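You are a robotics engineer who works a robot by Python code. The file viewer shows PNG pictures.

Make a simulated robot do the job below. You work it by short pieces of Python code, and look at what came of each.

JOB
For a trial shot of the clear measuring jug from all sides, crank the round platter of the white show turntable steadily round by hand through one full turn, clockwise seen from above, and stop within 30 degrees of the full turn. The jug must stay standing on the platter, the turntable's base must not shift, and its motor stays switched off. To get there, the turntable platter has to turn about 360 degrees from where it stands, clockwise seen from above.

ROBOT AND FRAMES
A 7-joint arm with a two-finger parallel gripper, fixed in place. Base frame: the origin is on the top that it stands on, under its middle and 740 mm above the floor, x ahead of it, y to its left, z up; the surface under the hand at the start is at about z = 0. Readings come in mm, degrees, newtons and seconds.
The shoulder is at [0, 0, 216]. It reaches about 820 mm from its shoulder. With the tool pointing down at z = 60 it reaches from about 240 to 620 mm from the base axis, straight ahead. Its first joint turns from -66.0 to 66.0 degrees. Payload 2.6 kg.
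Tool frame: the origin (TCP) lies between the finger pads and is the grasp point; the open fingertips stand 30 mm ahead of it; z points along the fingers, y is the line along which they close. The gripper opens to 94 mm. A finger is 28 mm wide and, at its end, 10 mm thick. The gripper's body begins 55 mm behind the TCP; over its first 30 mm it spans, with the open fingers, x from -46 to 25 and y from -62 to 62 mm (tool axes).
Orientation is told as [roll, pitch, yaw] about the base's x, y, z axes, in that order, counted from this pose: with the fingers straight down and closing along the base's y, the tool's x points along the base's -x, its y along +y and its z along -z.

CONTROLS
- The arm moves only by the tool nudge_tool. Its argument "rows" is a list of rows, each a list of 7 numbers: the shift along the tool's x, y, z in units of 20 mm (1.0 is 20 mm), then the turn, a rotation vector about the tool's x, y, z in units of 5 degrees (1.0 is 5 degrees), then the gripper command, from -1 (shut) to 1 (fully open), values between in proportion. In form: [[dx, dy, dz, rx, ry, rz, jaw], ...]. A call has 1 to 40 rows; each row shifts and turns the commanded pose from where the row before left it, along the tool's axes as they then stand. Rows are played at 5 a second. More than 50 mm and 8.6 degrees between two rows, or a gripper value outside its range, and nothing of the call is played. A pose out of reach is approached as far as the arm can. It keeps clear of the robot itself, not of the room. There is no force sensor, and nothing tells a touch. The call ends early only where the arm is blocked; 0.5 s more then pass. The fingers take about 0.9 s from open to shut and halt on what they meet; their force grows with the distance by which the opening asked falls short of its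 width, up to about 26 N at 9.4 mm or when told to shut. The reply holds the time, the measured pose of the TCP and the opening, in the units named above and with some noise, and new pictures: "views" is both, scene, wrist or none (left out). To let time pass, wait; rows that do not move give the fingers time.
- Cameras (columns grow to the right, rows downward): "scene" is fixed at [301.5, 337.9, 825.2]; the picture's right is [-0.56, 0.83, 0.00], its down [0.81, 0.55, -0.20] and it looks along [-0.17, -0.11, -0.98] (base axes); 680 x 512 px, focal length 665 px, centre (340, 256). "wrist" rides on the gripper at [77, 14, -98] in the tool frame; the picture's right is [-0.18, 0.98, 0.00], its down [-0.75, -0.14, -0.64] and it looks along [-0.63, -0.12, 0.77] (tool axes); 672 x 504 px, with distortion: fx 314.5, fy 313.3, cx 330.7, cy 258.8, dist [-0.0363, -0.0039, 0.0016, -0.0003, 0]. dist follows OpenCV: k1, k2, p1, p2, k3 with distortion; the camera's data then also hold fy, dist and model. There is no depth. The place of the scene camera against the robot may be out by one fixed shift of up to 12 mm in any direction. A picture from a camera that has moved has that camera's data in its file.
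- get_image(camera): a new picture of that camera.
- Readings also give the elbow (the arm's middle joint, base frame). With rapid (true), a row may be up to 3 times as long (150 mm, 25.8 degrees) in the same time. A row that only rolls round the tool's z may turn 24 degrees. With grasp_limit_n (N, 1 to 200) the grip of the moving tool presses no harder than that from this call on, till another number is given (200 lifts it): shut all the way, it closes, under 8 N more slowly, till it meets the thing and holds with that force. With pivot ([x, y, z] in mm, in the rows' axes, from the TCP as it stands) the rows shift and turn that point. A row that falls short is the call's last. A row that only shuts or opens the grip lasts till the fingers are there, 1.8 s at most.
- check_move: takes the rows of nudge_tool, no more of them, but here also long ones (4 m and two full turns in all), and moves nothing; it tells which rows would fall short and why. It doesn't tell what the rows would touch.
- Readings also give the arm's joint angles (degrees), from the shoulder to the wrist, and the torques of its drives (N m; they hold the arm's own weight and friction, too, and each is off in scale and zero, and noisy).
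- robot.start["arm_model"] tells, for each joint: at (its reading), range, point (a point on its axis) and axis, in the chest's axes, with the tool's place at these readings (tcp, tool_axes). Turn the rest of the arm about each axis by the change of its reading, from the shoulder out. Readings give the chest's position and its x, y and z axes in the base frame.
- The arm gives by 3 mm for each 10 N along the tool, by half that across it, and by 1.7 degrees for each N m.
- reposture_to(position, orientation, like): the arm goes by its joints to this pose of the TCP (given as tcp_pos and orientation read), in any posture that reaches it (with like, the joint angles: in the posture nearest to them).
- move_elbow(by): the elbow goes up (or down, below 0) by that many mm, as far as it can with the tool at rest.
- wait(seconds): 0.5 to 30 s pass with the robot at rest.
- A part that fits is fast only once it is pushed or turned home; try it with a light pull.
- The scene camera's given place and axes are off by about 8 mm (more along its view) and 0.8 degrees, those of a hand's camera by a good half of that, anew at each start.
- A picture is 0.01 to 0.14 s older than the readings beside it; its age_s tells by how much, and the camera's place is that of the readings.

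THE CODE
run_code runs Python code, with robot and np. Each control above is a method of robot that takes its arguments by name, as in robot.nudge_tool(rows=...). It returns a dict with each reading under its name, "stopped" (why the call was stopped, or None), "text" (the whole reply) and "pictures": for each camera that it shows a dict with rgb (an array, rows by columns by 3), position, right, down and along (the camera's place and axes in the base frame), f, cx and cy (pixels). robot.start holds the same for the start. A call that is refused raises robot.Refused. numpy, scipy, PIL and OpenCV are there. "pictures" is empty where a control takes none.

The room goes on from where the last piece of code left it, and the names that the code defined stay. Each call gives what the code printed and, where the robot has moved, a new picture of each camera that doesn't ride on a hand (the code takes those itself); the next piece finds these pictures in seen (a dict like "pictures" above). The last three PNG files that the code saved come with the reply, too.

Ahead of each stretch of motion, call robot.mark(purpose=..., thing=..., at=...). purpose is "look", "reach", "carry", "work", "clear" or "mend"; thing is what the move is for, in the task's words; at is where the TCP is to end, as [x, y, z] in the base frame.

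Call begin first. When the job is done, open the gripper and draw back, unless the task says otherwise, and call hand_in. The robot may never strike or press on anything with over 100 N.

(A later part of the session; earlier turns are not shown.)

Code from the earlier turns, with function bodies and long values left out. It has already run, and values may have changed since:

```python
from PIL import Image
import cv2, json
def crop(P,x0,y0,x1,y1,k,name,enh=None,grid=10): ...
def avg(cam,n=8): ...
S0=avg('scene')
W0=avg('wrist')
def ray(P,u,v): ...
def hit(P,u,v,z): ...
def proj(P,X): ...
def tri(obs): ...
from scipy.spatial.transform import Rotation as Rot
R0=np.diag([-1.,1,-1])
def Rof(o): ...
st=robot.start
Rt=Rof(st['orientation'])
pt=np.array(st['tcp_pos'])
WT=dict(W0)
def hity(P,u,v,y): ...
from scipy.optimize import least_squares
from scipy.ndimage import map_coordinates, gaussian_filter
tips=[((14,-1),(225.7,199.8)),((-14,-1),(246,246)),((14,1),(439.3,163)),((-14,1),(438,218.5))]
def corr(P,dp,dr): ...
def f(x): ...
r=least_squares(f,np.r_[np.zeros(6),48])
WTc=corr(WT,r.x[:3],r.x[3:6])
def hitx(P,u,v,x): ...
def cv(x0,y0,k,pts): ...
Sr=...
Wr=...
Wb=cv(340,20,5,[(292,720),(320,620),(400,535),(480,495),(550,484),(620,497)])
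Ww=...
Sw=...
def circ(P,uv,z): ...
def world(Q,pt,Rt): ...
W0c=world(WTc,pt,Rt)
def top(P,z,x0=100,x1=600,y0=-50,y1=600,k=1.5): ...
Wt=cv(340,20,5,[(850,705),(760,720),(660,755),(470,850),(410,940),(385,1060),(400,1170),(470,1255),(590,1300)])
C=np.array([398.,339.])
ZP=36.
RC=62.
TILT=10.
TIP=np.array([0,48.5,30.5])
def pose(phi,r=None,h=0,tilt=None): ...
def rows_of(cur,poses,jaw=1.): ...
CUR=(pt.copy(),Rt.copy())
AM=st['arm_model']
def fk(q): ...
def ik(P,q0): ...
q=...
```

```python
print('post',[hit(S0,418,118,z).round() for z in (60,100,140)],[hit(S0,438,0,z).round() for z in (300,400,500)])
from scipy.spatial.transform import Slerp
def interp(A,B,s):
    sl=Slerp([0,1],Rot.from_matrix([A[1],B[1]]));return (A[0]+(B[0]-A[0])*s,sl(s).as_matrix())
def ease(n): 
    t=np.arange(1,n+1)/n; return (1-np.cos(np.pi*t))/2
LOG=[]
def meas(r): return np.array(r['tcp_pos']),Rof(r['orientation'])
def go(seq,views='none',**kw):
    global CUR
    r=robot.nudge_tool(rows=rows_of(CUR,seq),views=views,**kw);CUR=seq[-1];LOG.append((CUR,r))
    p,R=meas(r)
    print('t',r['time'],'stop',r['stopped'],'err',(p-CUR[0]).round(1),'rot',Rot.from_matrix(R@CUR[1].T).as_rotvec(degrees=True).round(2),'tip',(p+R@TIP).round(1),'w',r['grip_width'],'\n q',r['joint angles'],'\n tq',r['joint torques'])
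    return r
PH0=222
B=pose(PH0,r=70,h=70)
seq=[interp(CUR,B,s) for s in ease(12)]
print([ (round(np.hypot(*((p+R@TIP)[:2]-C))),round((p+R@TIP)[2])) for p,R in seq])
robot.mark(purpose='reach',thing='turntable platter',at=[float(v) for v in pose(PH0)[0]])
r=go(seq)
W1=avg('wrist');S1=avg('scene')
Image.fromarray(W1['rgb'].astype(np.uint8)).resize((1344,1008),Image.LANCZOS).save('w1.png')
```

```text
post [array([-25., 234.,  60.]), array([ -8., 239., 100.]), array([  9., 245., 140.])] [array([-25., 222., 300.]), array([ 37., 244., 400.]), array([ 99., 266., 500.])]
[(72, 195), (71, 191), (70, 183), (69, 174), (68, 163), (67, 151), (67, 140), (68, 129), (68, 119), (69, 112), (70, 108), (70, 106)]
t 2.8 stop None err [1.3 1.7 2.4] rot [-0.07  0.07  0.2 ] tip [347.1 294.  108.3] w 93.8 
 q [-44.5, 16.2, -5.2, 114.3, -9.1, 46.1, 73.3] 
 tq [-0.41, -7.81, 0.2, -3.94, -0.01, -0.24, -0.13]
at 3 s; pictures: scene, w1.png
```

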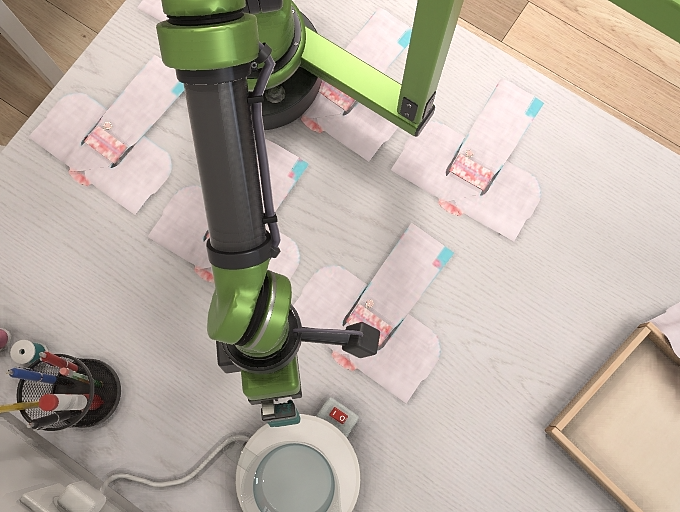

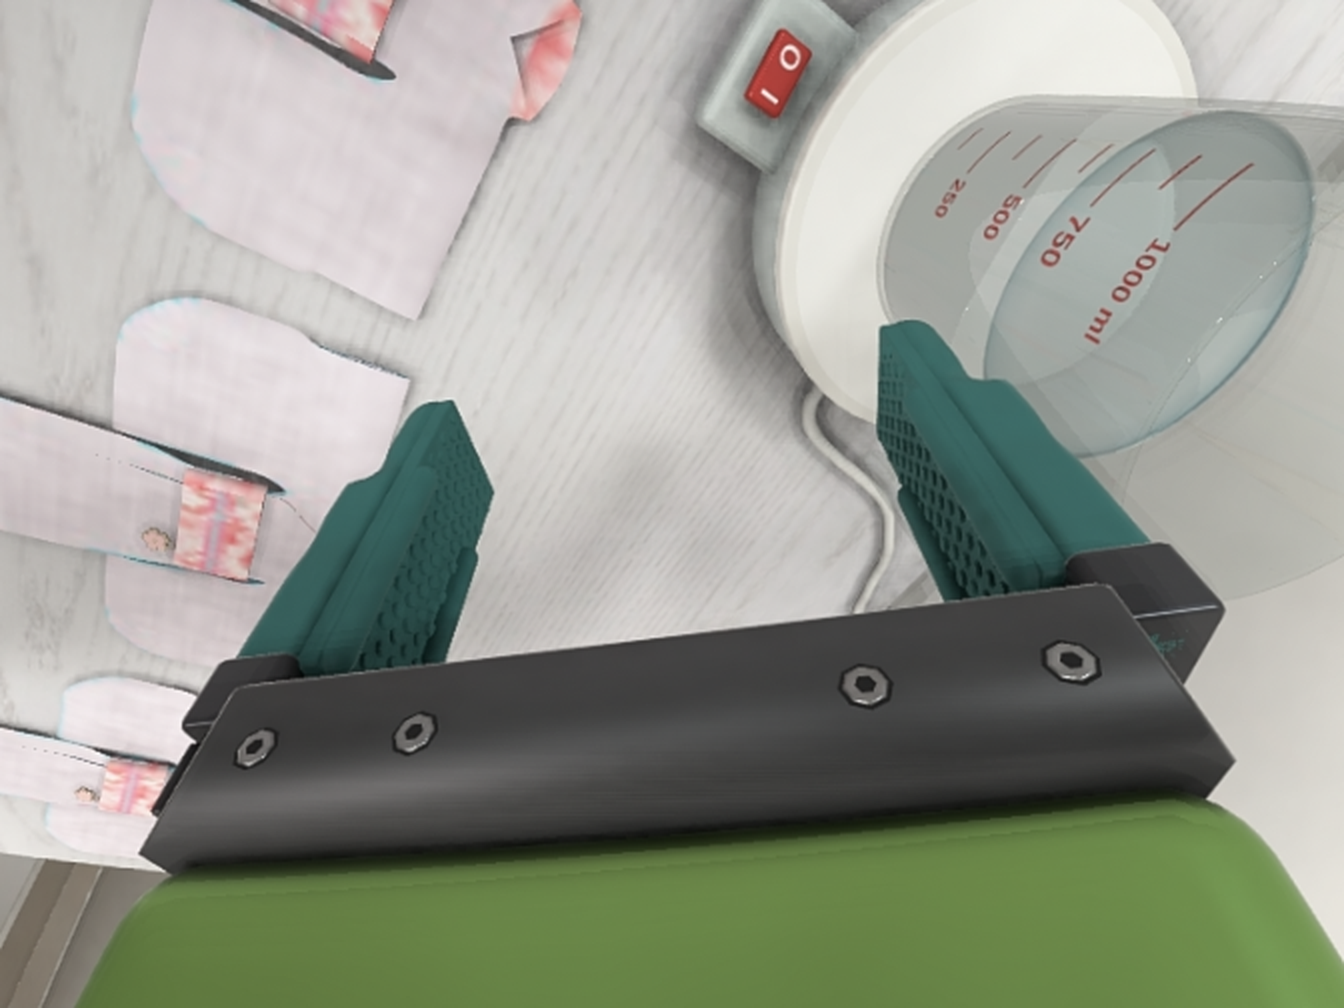

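```python
def intool(P,p,R):
    Q=dict(P);Q['position']=R.T@(P['position']-p)
    for k in('right','down','along'):Q[k]=R.T@P[k]
    return Q
for nm,(p,R) in (('cmd',CUR),('meas',meas(r))):
    Q=intool(W1,p,R);print(nm,[Q[k].round(4) for k in('position','right','down','along')])
print([robot.get_image(camera='wrist')['pictures']['wrist']['position'] for _ in range(4)])
print(r['text']);print(fk(r['joint angles'])[0])
crop(W1,330,0,630,240,5,'a.png',(110,250))
crop(W0,400,25,480,95,12,'b.png',(60,250),grid=5)
crop(W1,340,0,440,95,10,'c.png',(60,250),grid=5)
```

```text
cmd [array([  78.6609,   16.5039, -101.4608]), array([-0.1821,  0.9832,  0.0016]), array([-0.7543, -0.1385, -0.6418]), array([-0.6308, -0.1181,  0.7668])]
meas [array([ 78.2144,  14.121 , -99.4531]), array([-1.854e-01,  9.826e-01, -3.000e-04]), array([-0.7534, -0.1422, -0.642 ]), array([-0.6308, -0.1189,  0.7667])]
[array([252.9, 314.2, 230.4]), array([252.9, 314.2, 230.4]), array([252.9, 314.2, 230.4]), array([252.9, 314.2, 230.4])]
time: 2.8
tcp_pos: [307.8, 258.4, 130.0]
orientation: [9.9, 0.0, -47.8]
grip_width: 93.8
joint angles: [-44.5, 16.2, -5.2, 114.3, -9.1, 46.1, 73.3]
joint torques: [-0.41, -7.81, 0.2, -3.94, -0.01, -0.24, -0.13]
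elbow: [79.6, 76.8, 505.9]
joints allow a turn about the tool's z of: [100.0, -280.0]
chest position: [1.3, 1.0, 216.4]
chest axes: [[1.0, 0.0, 0.0], [0.0, 1.0, 0.0], [0.0, 0.0, 1.0]]
[306.94107758 258.64741072 129.05881644]
at 3 s; pictures: a.png, b.png, c.png
```

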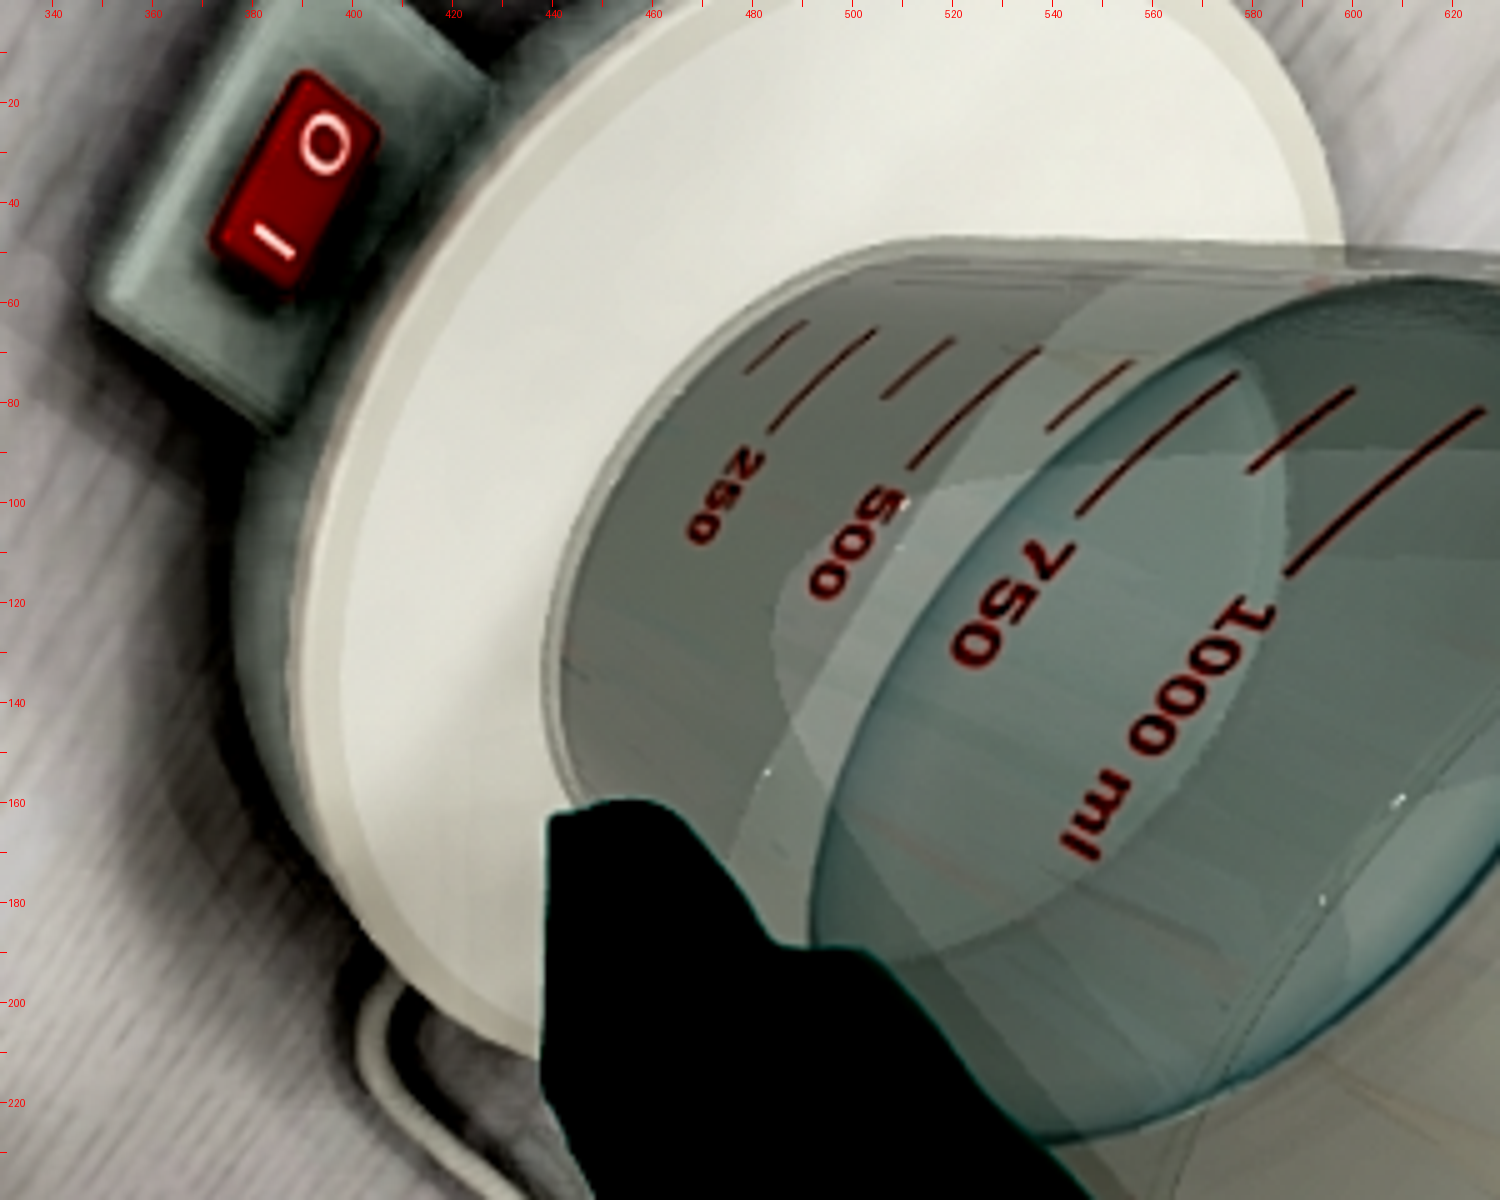

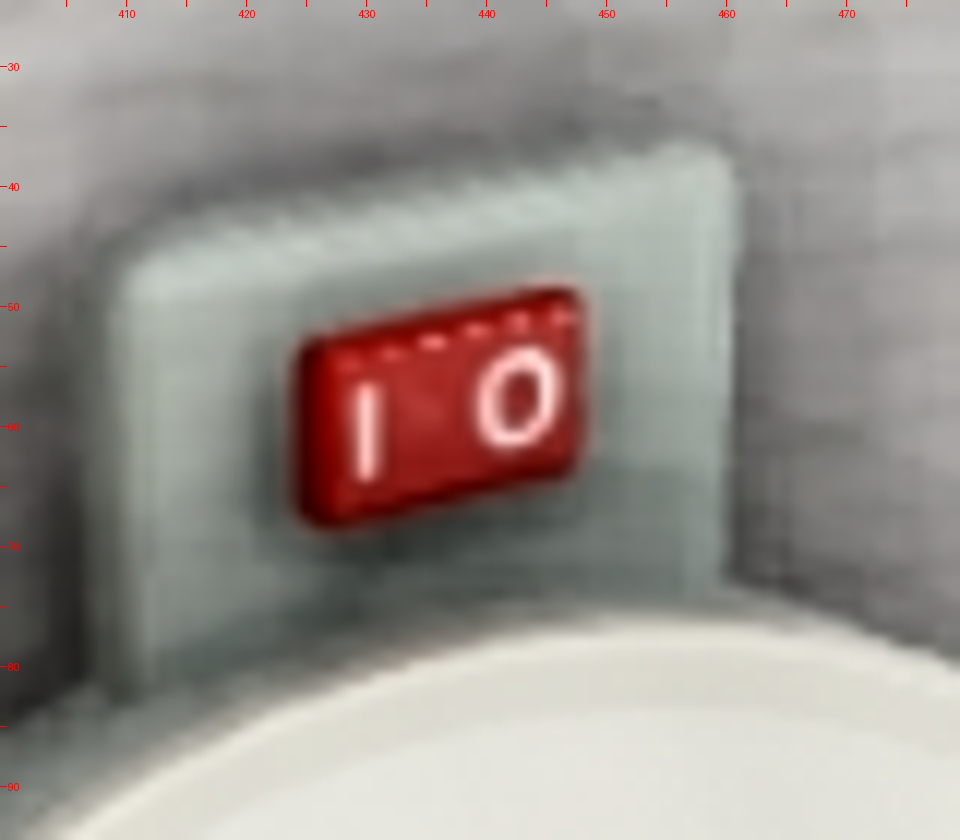

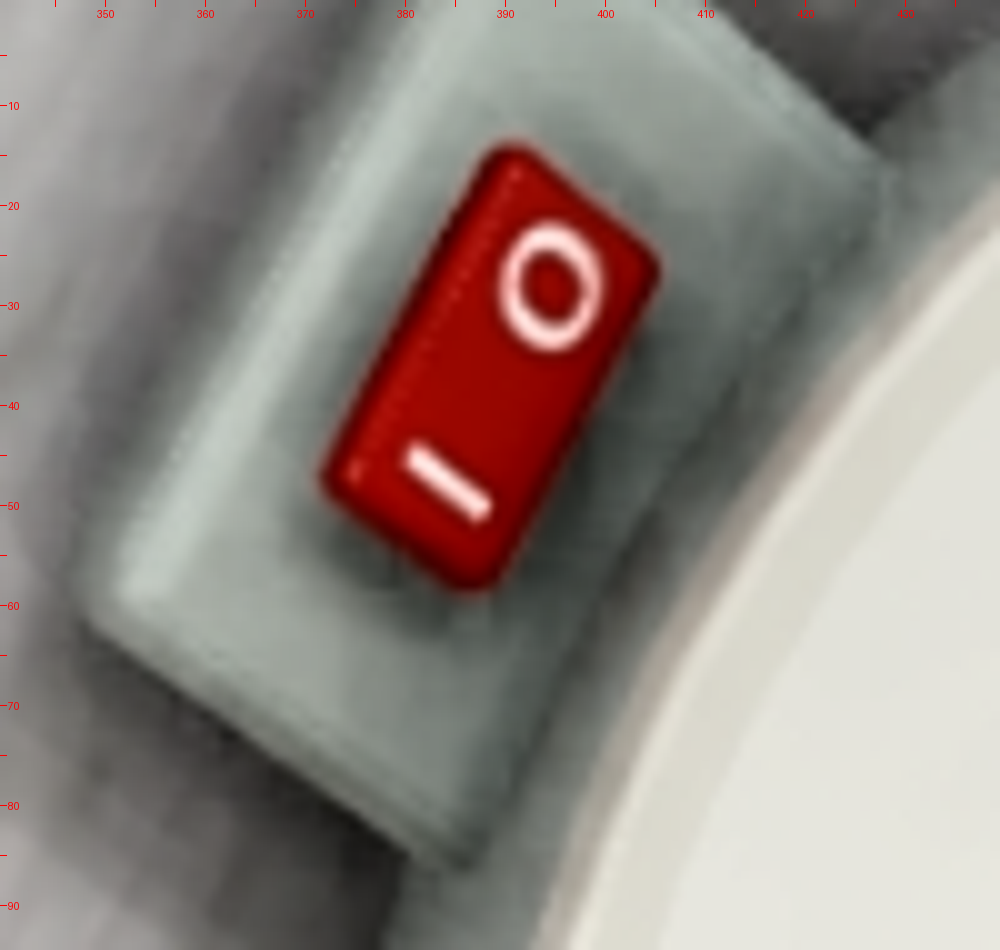

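```python
def edgepts(P,c,z,R,angs,span=2.5,sign=-1):
    g=gaussian_filter(P['rgb'].mean(2),0.6);out=[]
    for a in angs:
        rs=np.linspace(R-span,R+span,51);e=np.array([np.cos(np.radians(a)),np.sin(np.radians(a))])
        uv=proj(P,np.c_[c+rs[:,None]*e,np.full(len(rs),z)])
        if uv.min()<2 or uv[:,0].max()>669: continue
        v=map_coordinates(g,[uv[:,1],uv[:,0]],order=3);d=sign*np.gradient(v);i=d.argmax()
        if 2<i<48: out.append(uv[i])
    return np.array(out)
M0=cv(340,20,5,[(157,720),(170,610),(220,500),(300,410),(420,345),(560,318),(700,345),(800,420),(860,530),(865,600),(180,840),(250,935),(330,975)])
M1=cv(330,0,5,[(740,5),(640,80),(520,200),(420,360),(360,530),(340,680),(355,810),(400,920),(480,1000),(1175,10),(1250,90),(1295,180)])
# tool pose implied by the camera reading
NOM=intool(W0,pt,Rt)
def axes(P): return np.c_[P['right'],P['down'],P['along']]
def fix(P,x):
    # correction given in tool axes
    U,_,V=np.linalg.svd(axes(P)@axes(NOM).T);R=U@V
    return corr(P,R@x[:3],R@x[3:6])
x0=np.r_[-1,-2,.8,.25,.12,0]
def circf(P,uv,z):
    X=np.array([hit(P,u,v,z) for u,v in uv])[:,:2]
    return least_squares(lambda p:np.hypot(*(X-p[:2]).T)-p[2],np.r_[X.mean(0),60]).x
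for z in (30,35,40): print(z,circ(fix(W0,x0),M0,z),circ(fix(W1,x0),M1,z))
p0=circf(fix(W0,x0),M0,36);p1=circf(fix(W1,x0),M1,36)
E0=edgepts(fix(W0,x0),p0[:2],36,p0[2],range(112,335,4),2)
E1=edgepts(fix(W1,x0),p1[:2],36,p1[2],list(range(80,286,4)),2)
for z in (30,35,40): print(z,len(E0),len(E1),circ(fix(W0,x0),E0,z),circ(fix(W1,x0),E1,z))
pf={'O':[(W0,442.6,57.5),(W1,394.6,28.0)],'I':[(W0,430,60.4),(W1,384.2,47.6)],'l1000':[(W0,492,148.9),(W1,586.5,114.3)],'l1000b':[(W0,504.3,148.9),(W1,626,81)]}
for k,o in pf.items(): print(k,tri([(fix(P,x0),u,v) for P,u,v in o]))
def draw(P,pts,name,k=2):
    im=cv2.resize(P['rgb'].astype(np.uint8),None,fx=k,fy=k,interpolation=cv2.INTER_CUBIC)
    for u,v in pts: cv2.circle(im,(int((u+.5)*k),int((v+.5)*k)),1,(255,0,0),-1)
    Image.fromarray(im).save(name)
draw(W0,E0,'a.png');draw(W1,E1,'b.png')
Image.fromarray(np.vstack([top(fix(W0,x0),0,x0=180,x1=560,y0=0,y1=420,k=2),top(fix(W1,x0),0,x0=180,x1=560,y0=0,y1=420,k=2)])).save('top.png')
```

```text
30 (array([401.4, 340.8,  67.9]), np.float64(0.78)) (array([403.8, 343.1,  69.4]), np.float64(0.48))
35 (array([399.1, 339.4,  66.8]), np.float64(0.77)) (array([400. , 342.4,  67.6]), np.float64(0.47))
40 (array([396.8, 338.1,  65.6]), np.float64(0.76)) (array([396.2, 341.6,  65.9]), np.float64(0.46))
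30 56 39 (array([402.3, 341.4,  67.7]), np.float64(0.25)) (array([404.6, 342.7,  69.1]), np.float64(0.09))
35 56 39 (array([399.9, 340.1,  66.5]), np.float64(0.25)) (array([400.8, 341.9,  67.4]), np.float64(0.09))
40 56 39 (array([397.6, 338.7,  65.4]), np.float64(0.24)) (array([397. , 341.2,  65.6]), np.float64(0.09))
O (array([318.08368366, 348.06474388,   8.63943931]), [array([0.7, 0.5]), array([-1.2,  0.4])])
I (array([317.94365329, 336.35154416,  11.47789848]), [array([0.5, 0.4]), array([-0.9,  0.2])])
l1000 (array([351.87814204, 344.74637033, 135.24933211]), [array([0.8, 0.1]), array([-1.5,  0.8])])
l1000b (array([353.29429094, 355.41726722, 135.81671025]), [array([ 6.2, -0.1]), array([-11.6,   8. ])])
at 3 s; pictures: a.png, b.png, top.png
```

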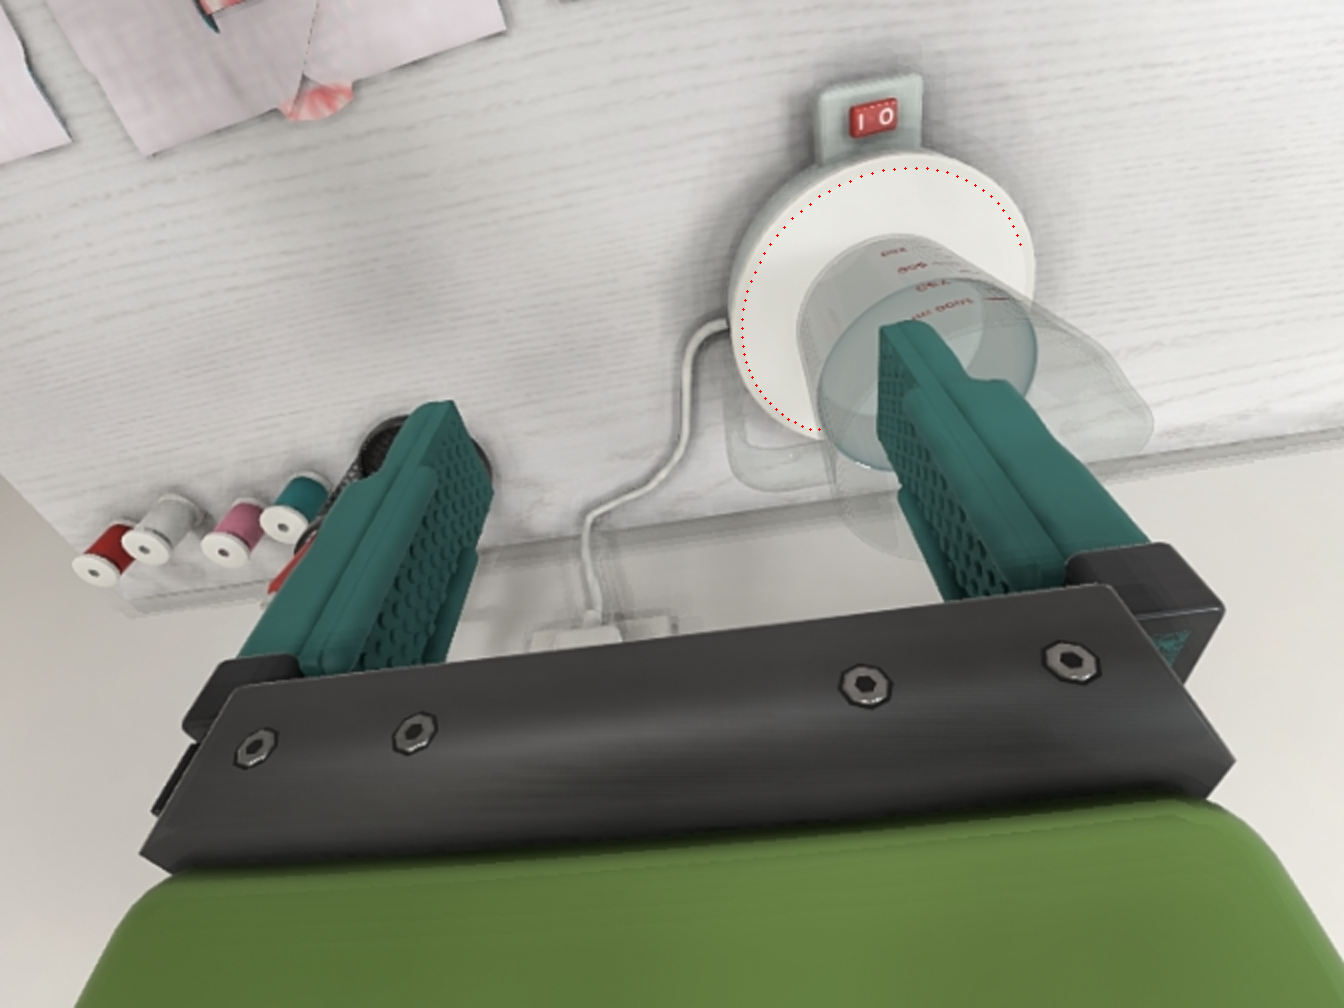

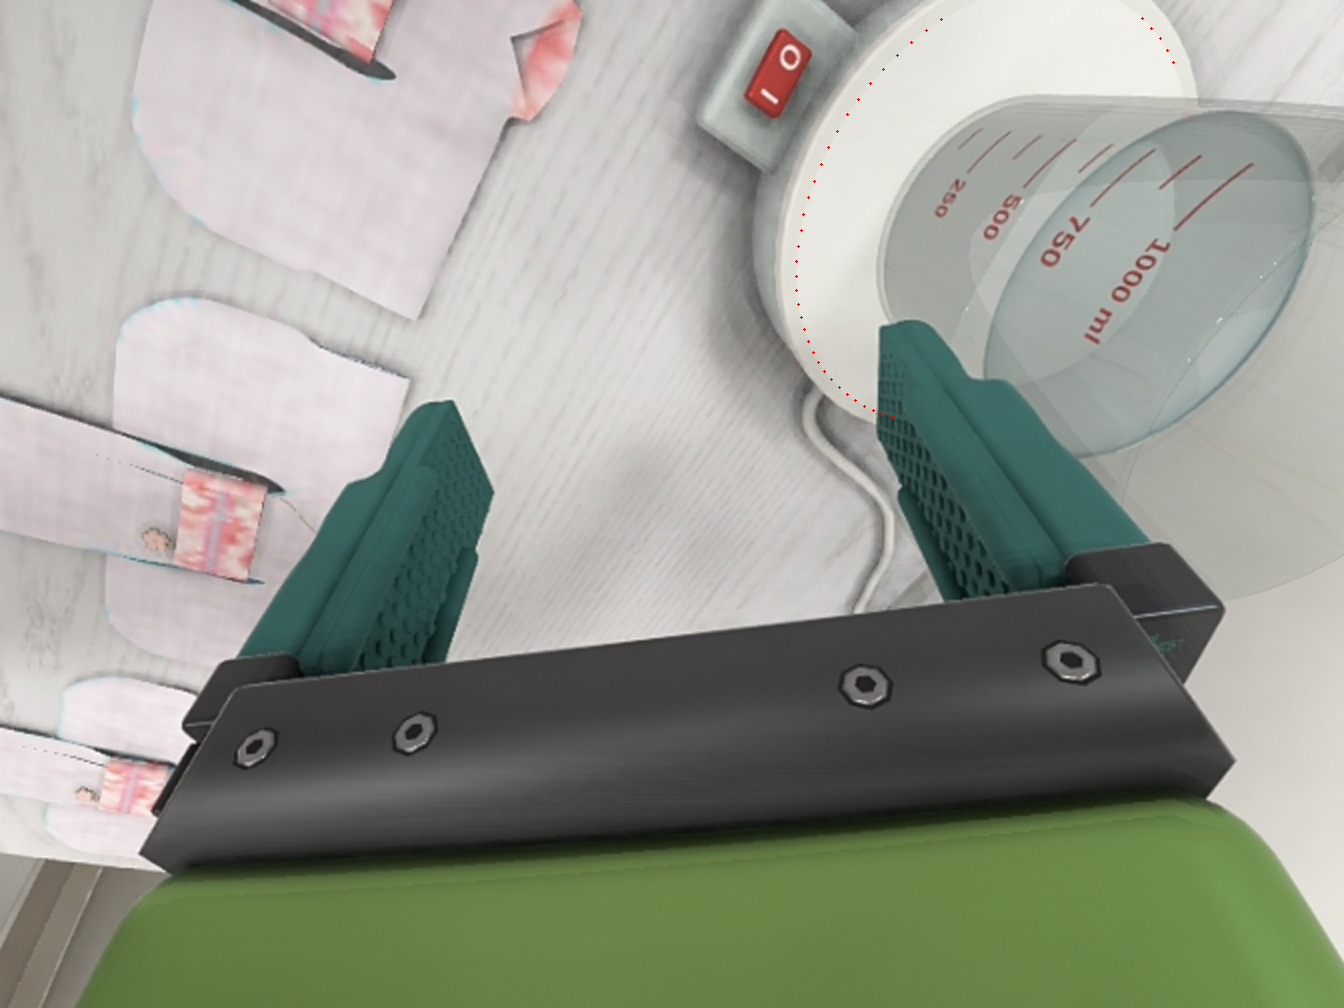

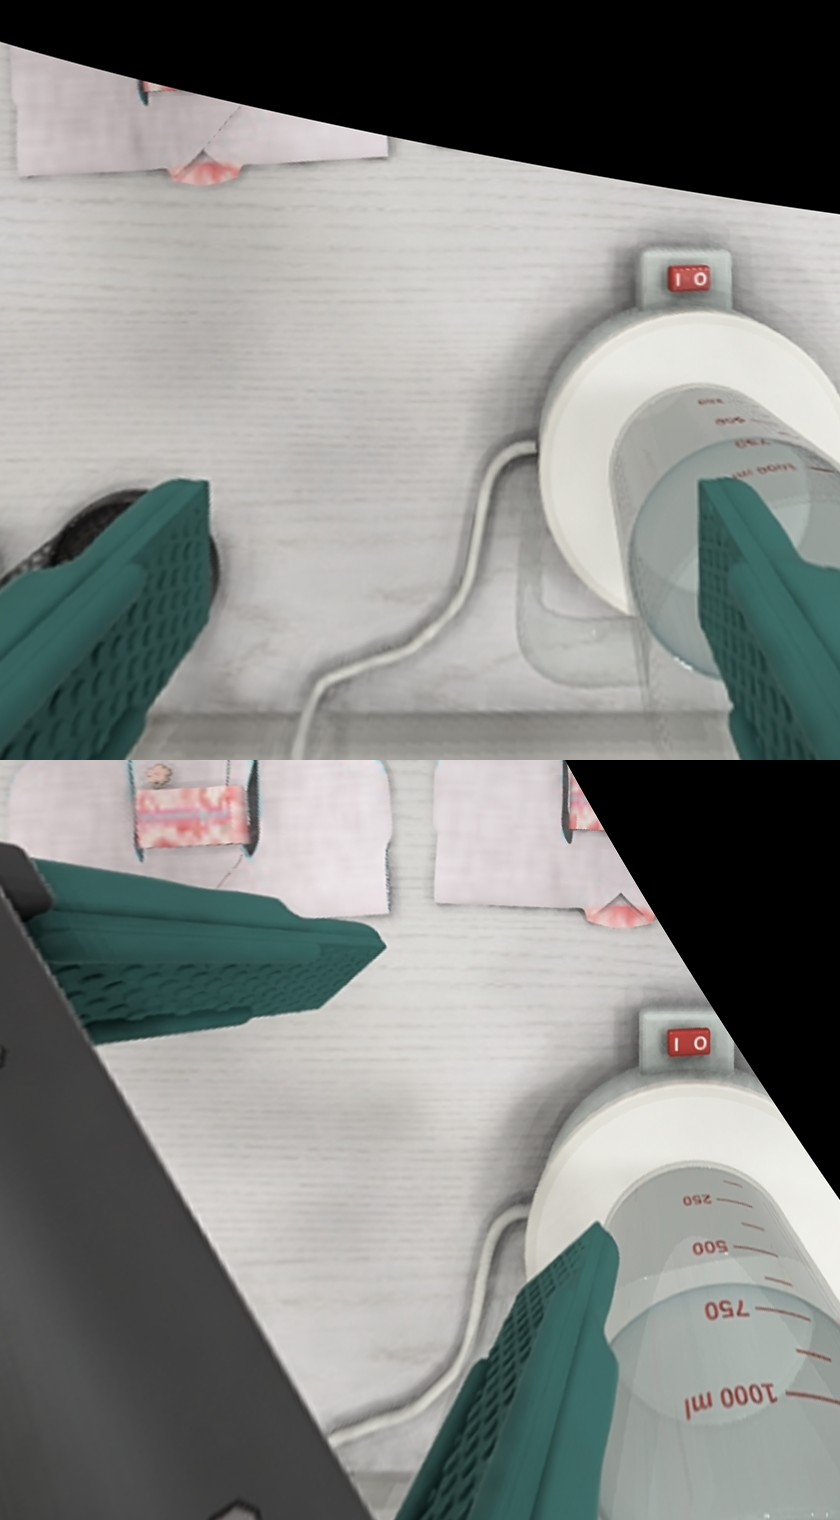

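```python
def bundle(views,feats,verbose=True):
    # views: [(P,edge pts)], feats: {name:[(view idx,u,v)]}
    names=list(feats);X0=[tri([(fix(views[i][0],x0),u,v) for i,u,v in feats[n]])[0] for n in names]
    nv=len(views)
    def cams(x): return [corr(fix(P,x[:6]),x[11+6*i:14+6*i],x[14+6*i:17+6*i]) for i,(P,_) in enumerate(views)]
    def f(x):
        Q=corr(WT,x[:3],x[3:6]);res=[np.concatenate([(proj(Q,[a,s*x[6],30])[0]-uv)/0.8 for (a,s),uv in tips]),x[:3]/3,x[3:6]/0.4,[(x[6]-48)/2]]
        Ps=cams(x)
        for i,(P,E) in enumerate(views):
            res+= [x[11+6*i:14+6*i]/0.5,x[14+6*i:17+6*i]/0.12]
            if len(E):
                X=np.array([hit(Ps[i],u,v,x[9]) for u,v in E])[:,:2];res.append((np.hypot(*(X-x[7:9]).T)-x[10])/0.3)
        for j,n in enumerate(names):
            X=x[11+6*nv+3*j:14+6*nv+3*j]
            for i,u,v in feats[n]: res.append((proj(Ps[i],X)[0]-[u,v])/0.5)
        return np.concatenate(res)
    r=least_squares(f,np.r_[x0,48.5,398,340,39,66,np.zeros(6*nv),np.concatenate(X0)])
    sd=np.sqrt(np.diag(np.linalg.inv(r.jac.T@r.jac)))
    if verbose:
        print('cam',r.x[:7].round(2),'circle',r.x[7:11].round(2),'+-',sd[7:11].round(2),'cost',round(r.cost,1));print(r.x[11:11+6*nv].reshape(-1,6).round(2));print(dict(zip(names,r.x[11+6*nv:].reshape(-1,3).round(1).tolist())))
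    return r.x,cams(r.x)
feats={'O':[(0,442.6,57.5),(1,394.6,28.0)],'I':[(0,430,60.4),(1,384.2,47.6)],'l1000':[(0,492,148.9),(1,586.5,114.3)],'dress':[(0,253,15.5),(1,204.5,189.3)]}
x,Ps=bundle([(W0,E0),(W1,E1)],feats)
C=np.array([398.,339.5]);ZP=39.
B=pose(PH0,r=63,h=11)
seq=[interp(CUR,B,s) for s in ease(8)]
r=go(seq)
W2=avg('wrist');S2=avg('scene')
print(W2['position'])
Image.fromarray(W2['rgb'].astype(np.uint8)).resize((1344,1008),Image.LANCZOS).save('w1.png')
```

```text
cam [-0.09 -3.39  1.22 -0.25 -0.27 -0.16 48.45] circle [396.89 340.65  42.36  65.14] +- [1.42 0.86 2.4  0.55] cost 29.9
[[-0.58  0.25  0.1   0.13  0.07 -0.01]
 [ 0.58 -0.25 -0.1  -0.08 -0.07  0.04]]
{'O': [314.9, 345.3, 25.8], 'I': [314.9, 334.4, 27.7], 'l1000': [350.3, 344.3, 137.6], 'dress': [258.9, 197.3, 6.2]}
t 4.7 stop None err [ 0.9 -0.1  0.2] rot [-0.07  0.07  0.2 ] tip [352.  297.3  50.1] w 93.8 
 q [-43.4, 24.1, -4.3, 115.9, -4.6, 35.0, 74.9] 
 tq [-0.04, -8.26, 0.52, -3.29, 0.14, -0.32, -0.21]
[259.2 317.3 171.3]
at 5 s; pictures: scene, w1.png
```

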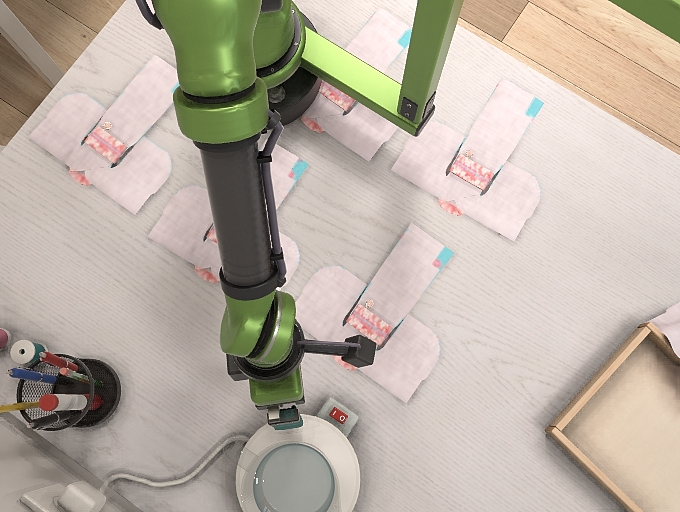

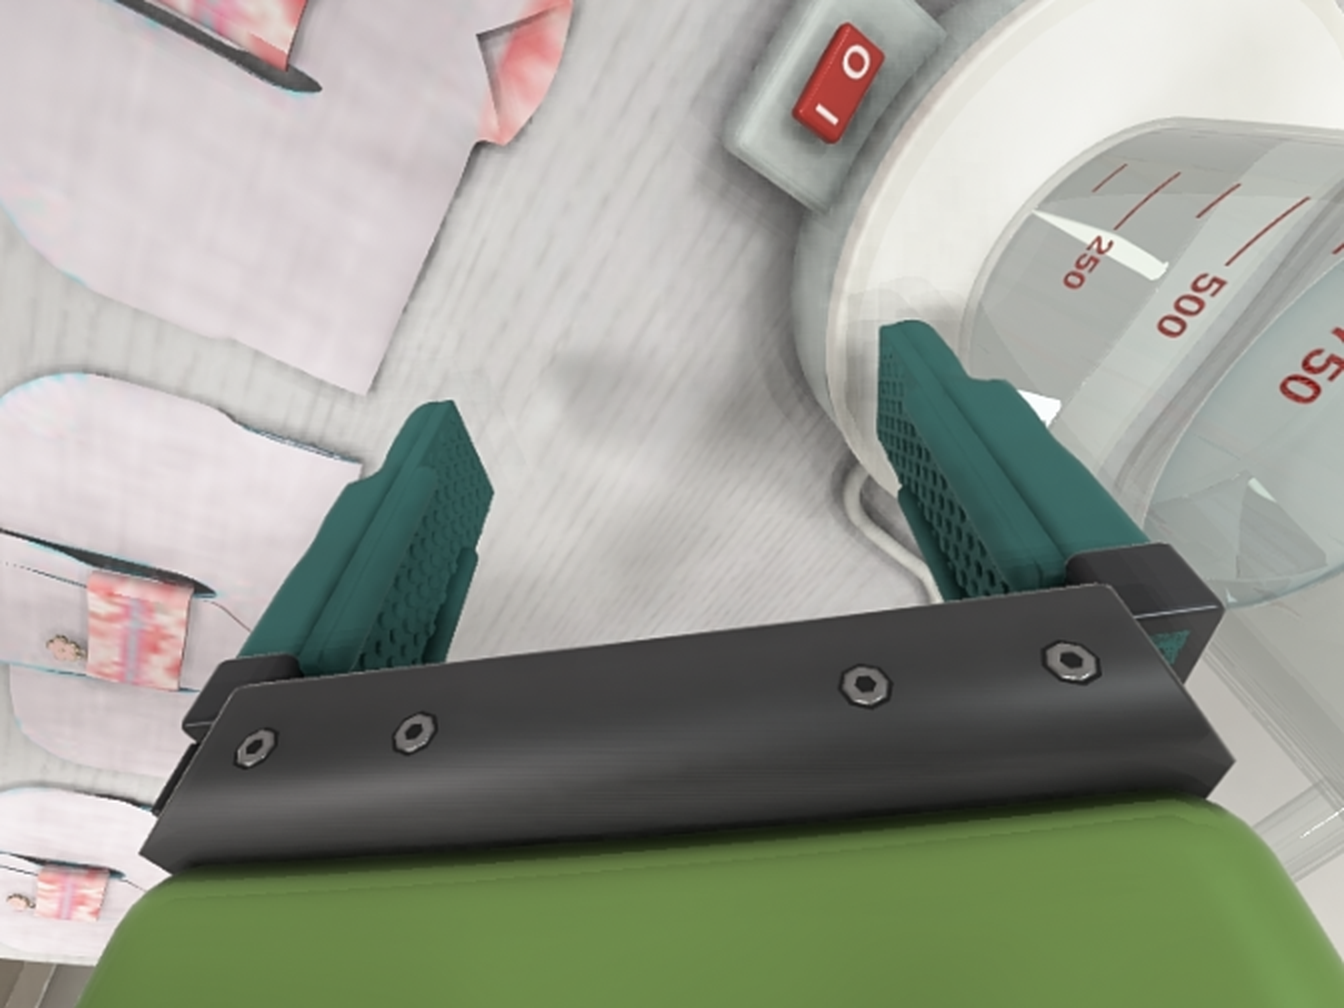

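```python
crop(W2,380,0,672,270,5,'a.png',(110,250))
def cen(P,u,v,rad,mode):
    a=P['rgb'];y,x=np.mgrid[:a.shape[0],:a.shape[1]];m=(x-u)**2+(y-v)**2<rad**2
    w=np.clip(a[...,1]-110,0,None)*m
    return round((w*x).sum()/w.sum(),2),round((w*y).sum()/w.sum(),2)
print(cen(W0,442.6,57.5,5,0),cen(W1,394.6,28,7.5,0),cen(W2,427.7,30.5,10,0),cen(W0,430,60.4,4.5,0),cen(W1,384.2,47.6,6.5,0),cen(W2,413,57,8.5,0))
crop(W1,0,0,320,300,4,'b.png',(60,250))
crop(W2,0,0,320,340,4,'c.png',(60,250))
```

```text
(np.float64(442.77), np.float64(57.5)) (np.float64(394.45), np.float64(28.1)) (np.float64(427.54), np.float64(30.5)) (np.float64(430.09), np.float64(60.22)) (np.float64(384.27), np.float64(47.72)) (np.float64(412.92), np.float64(56.67))
at 5 s; pictures: a.png, b.png, c.png
```

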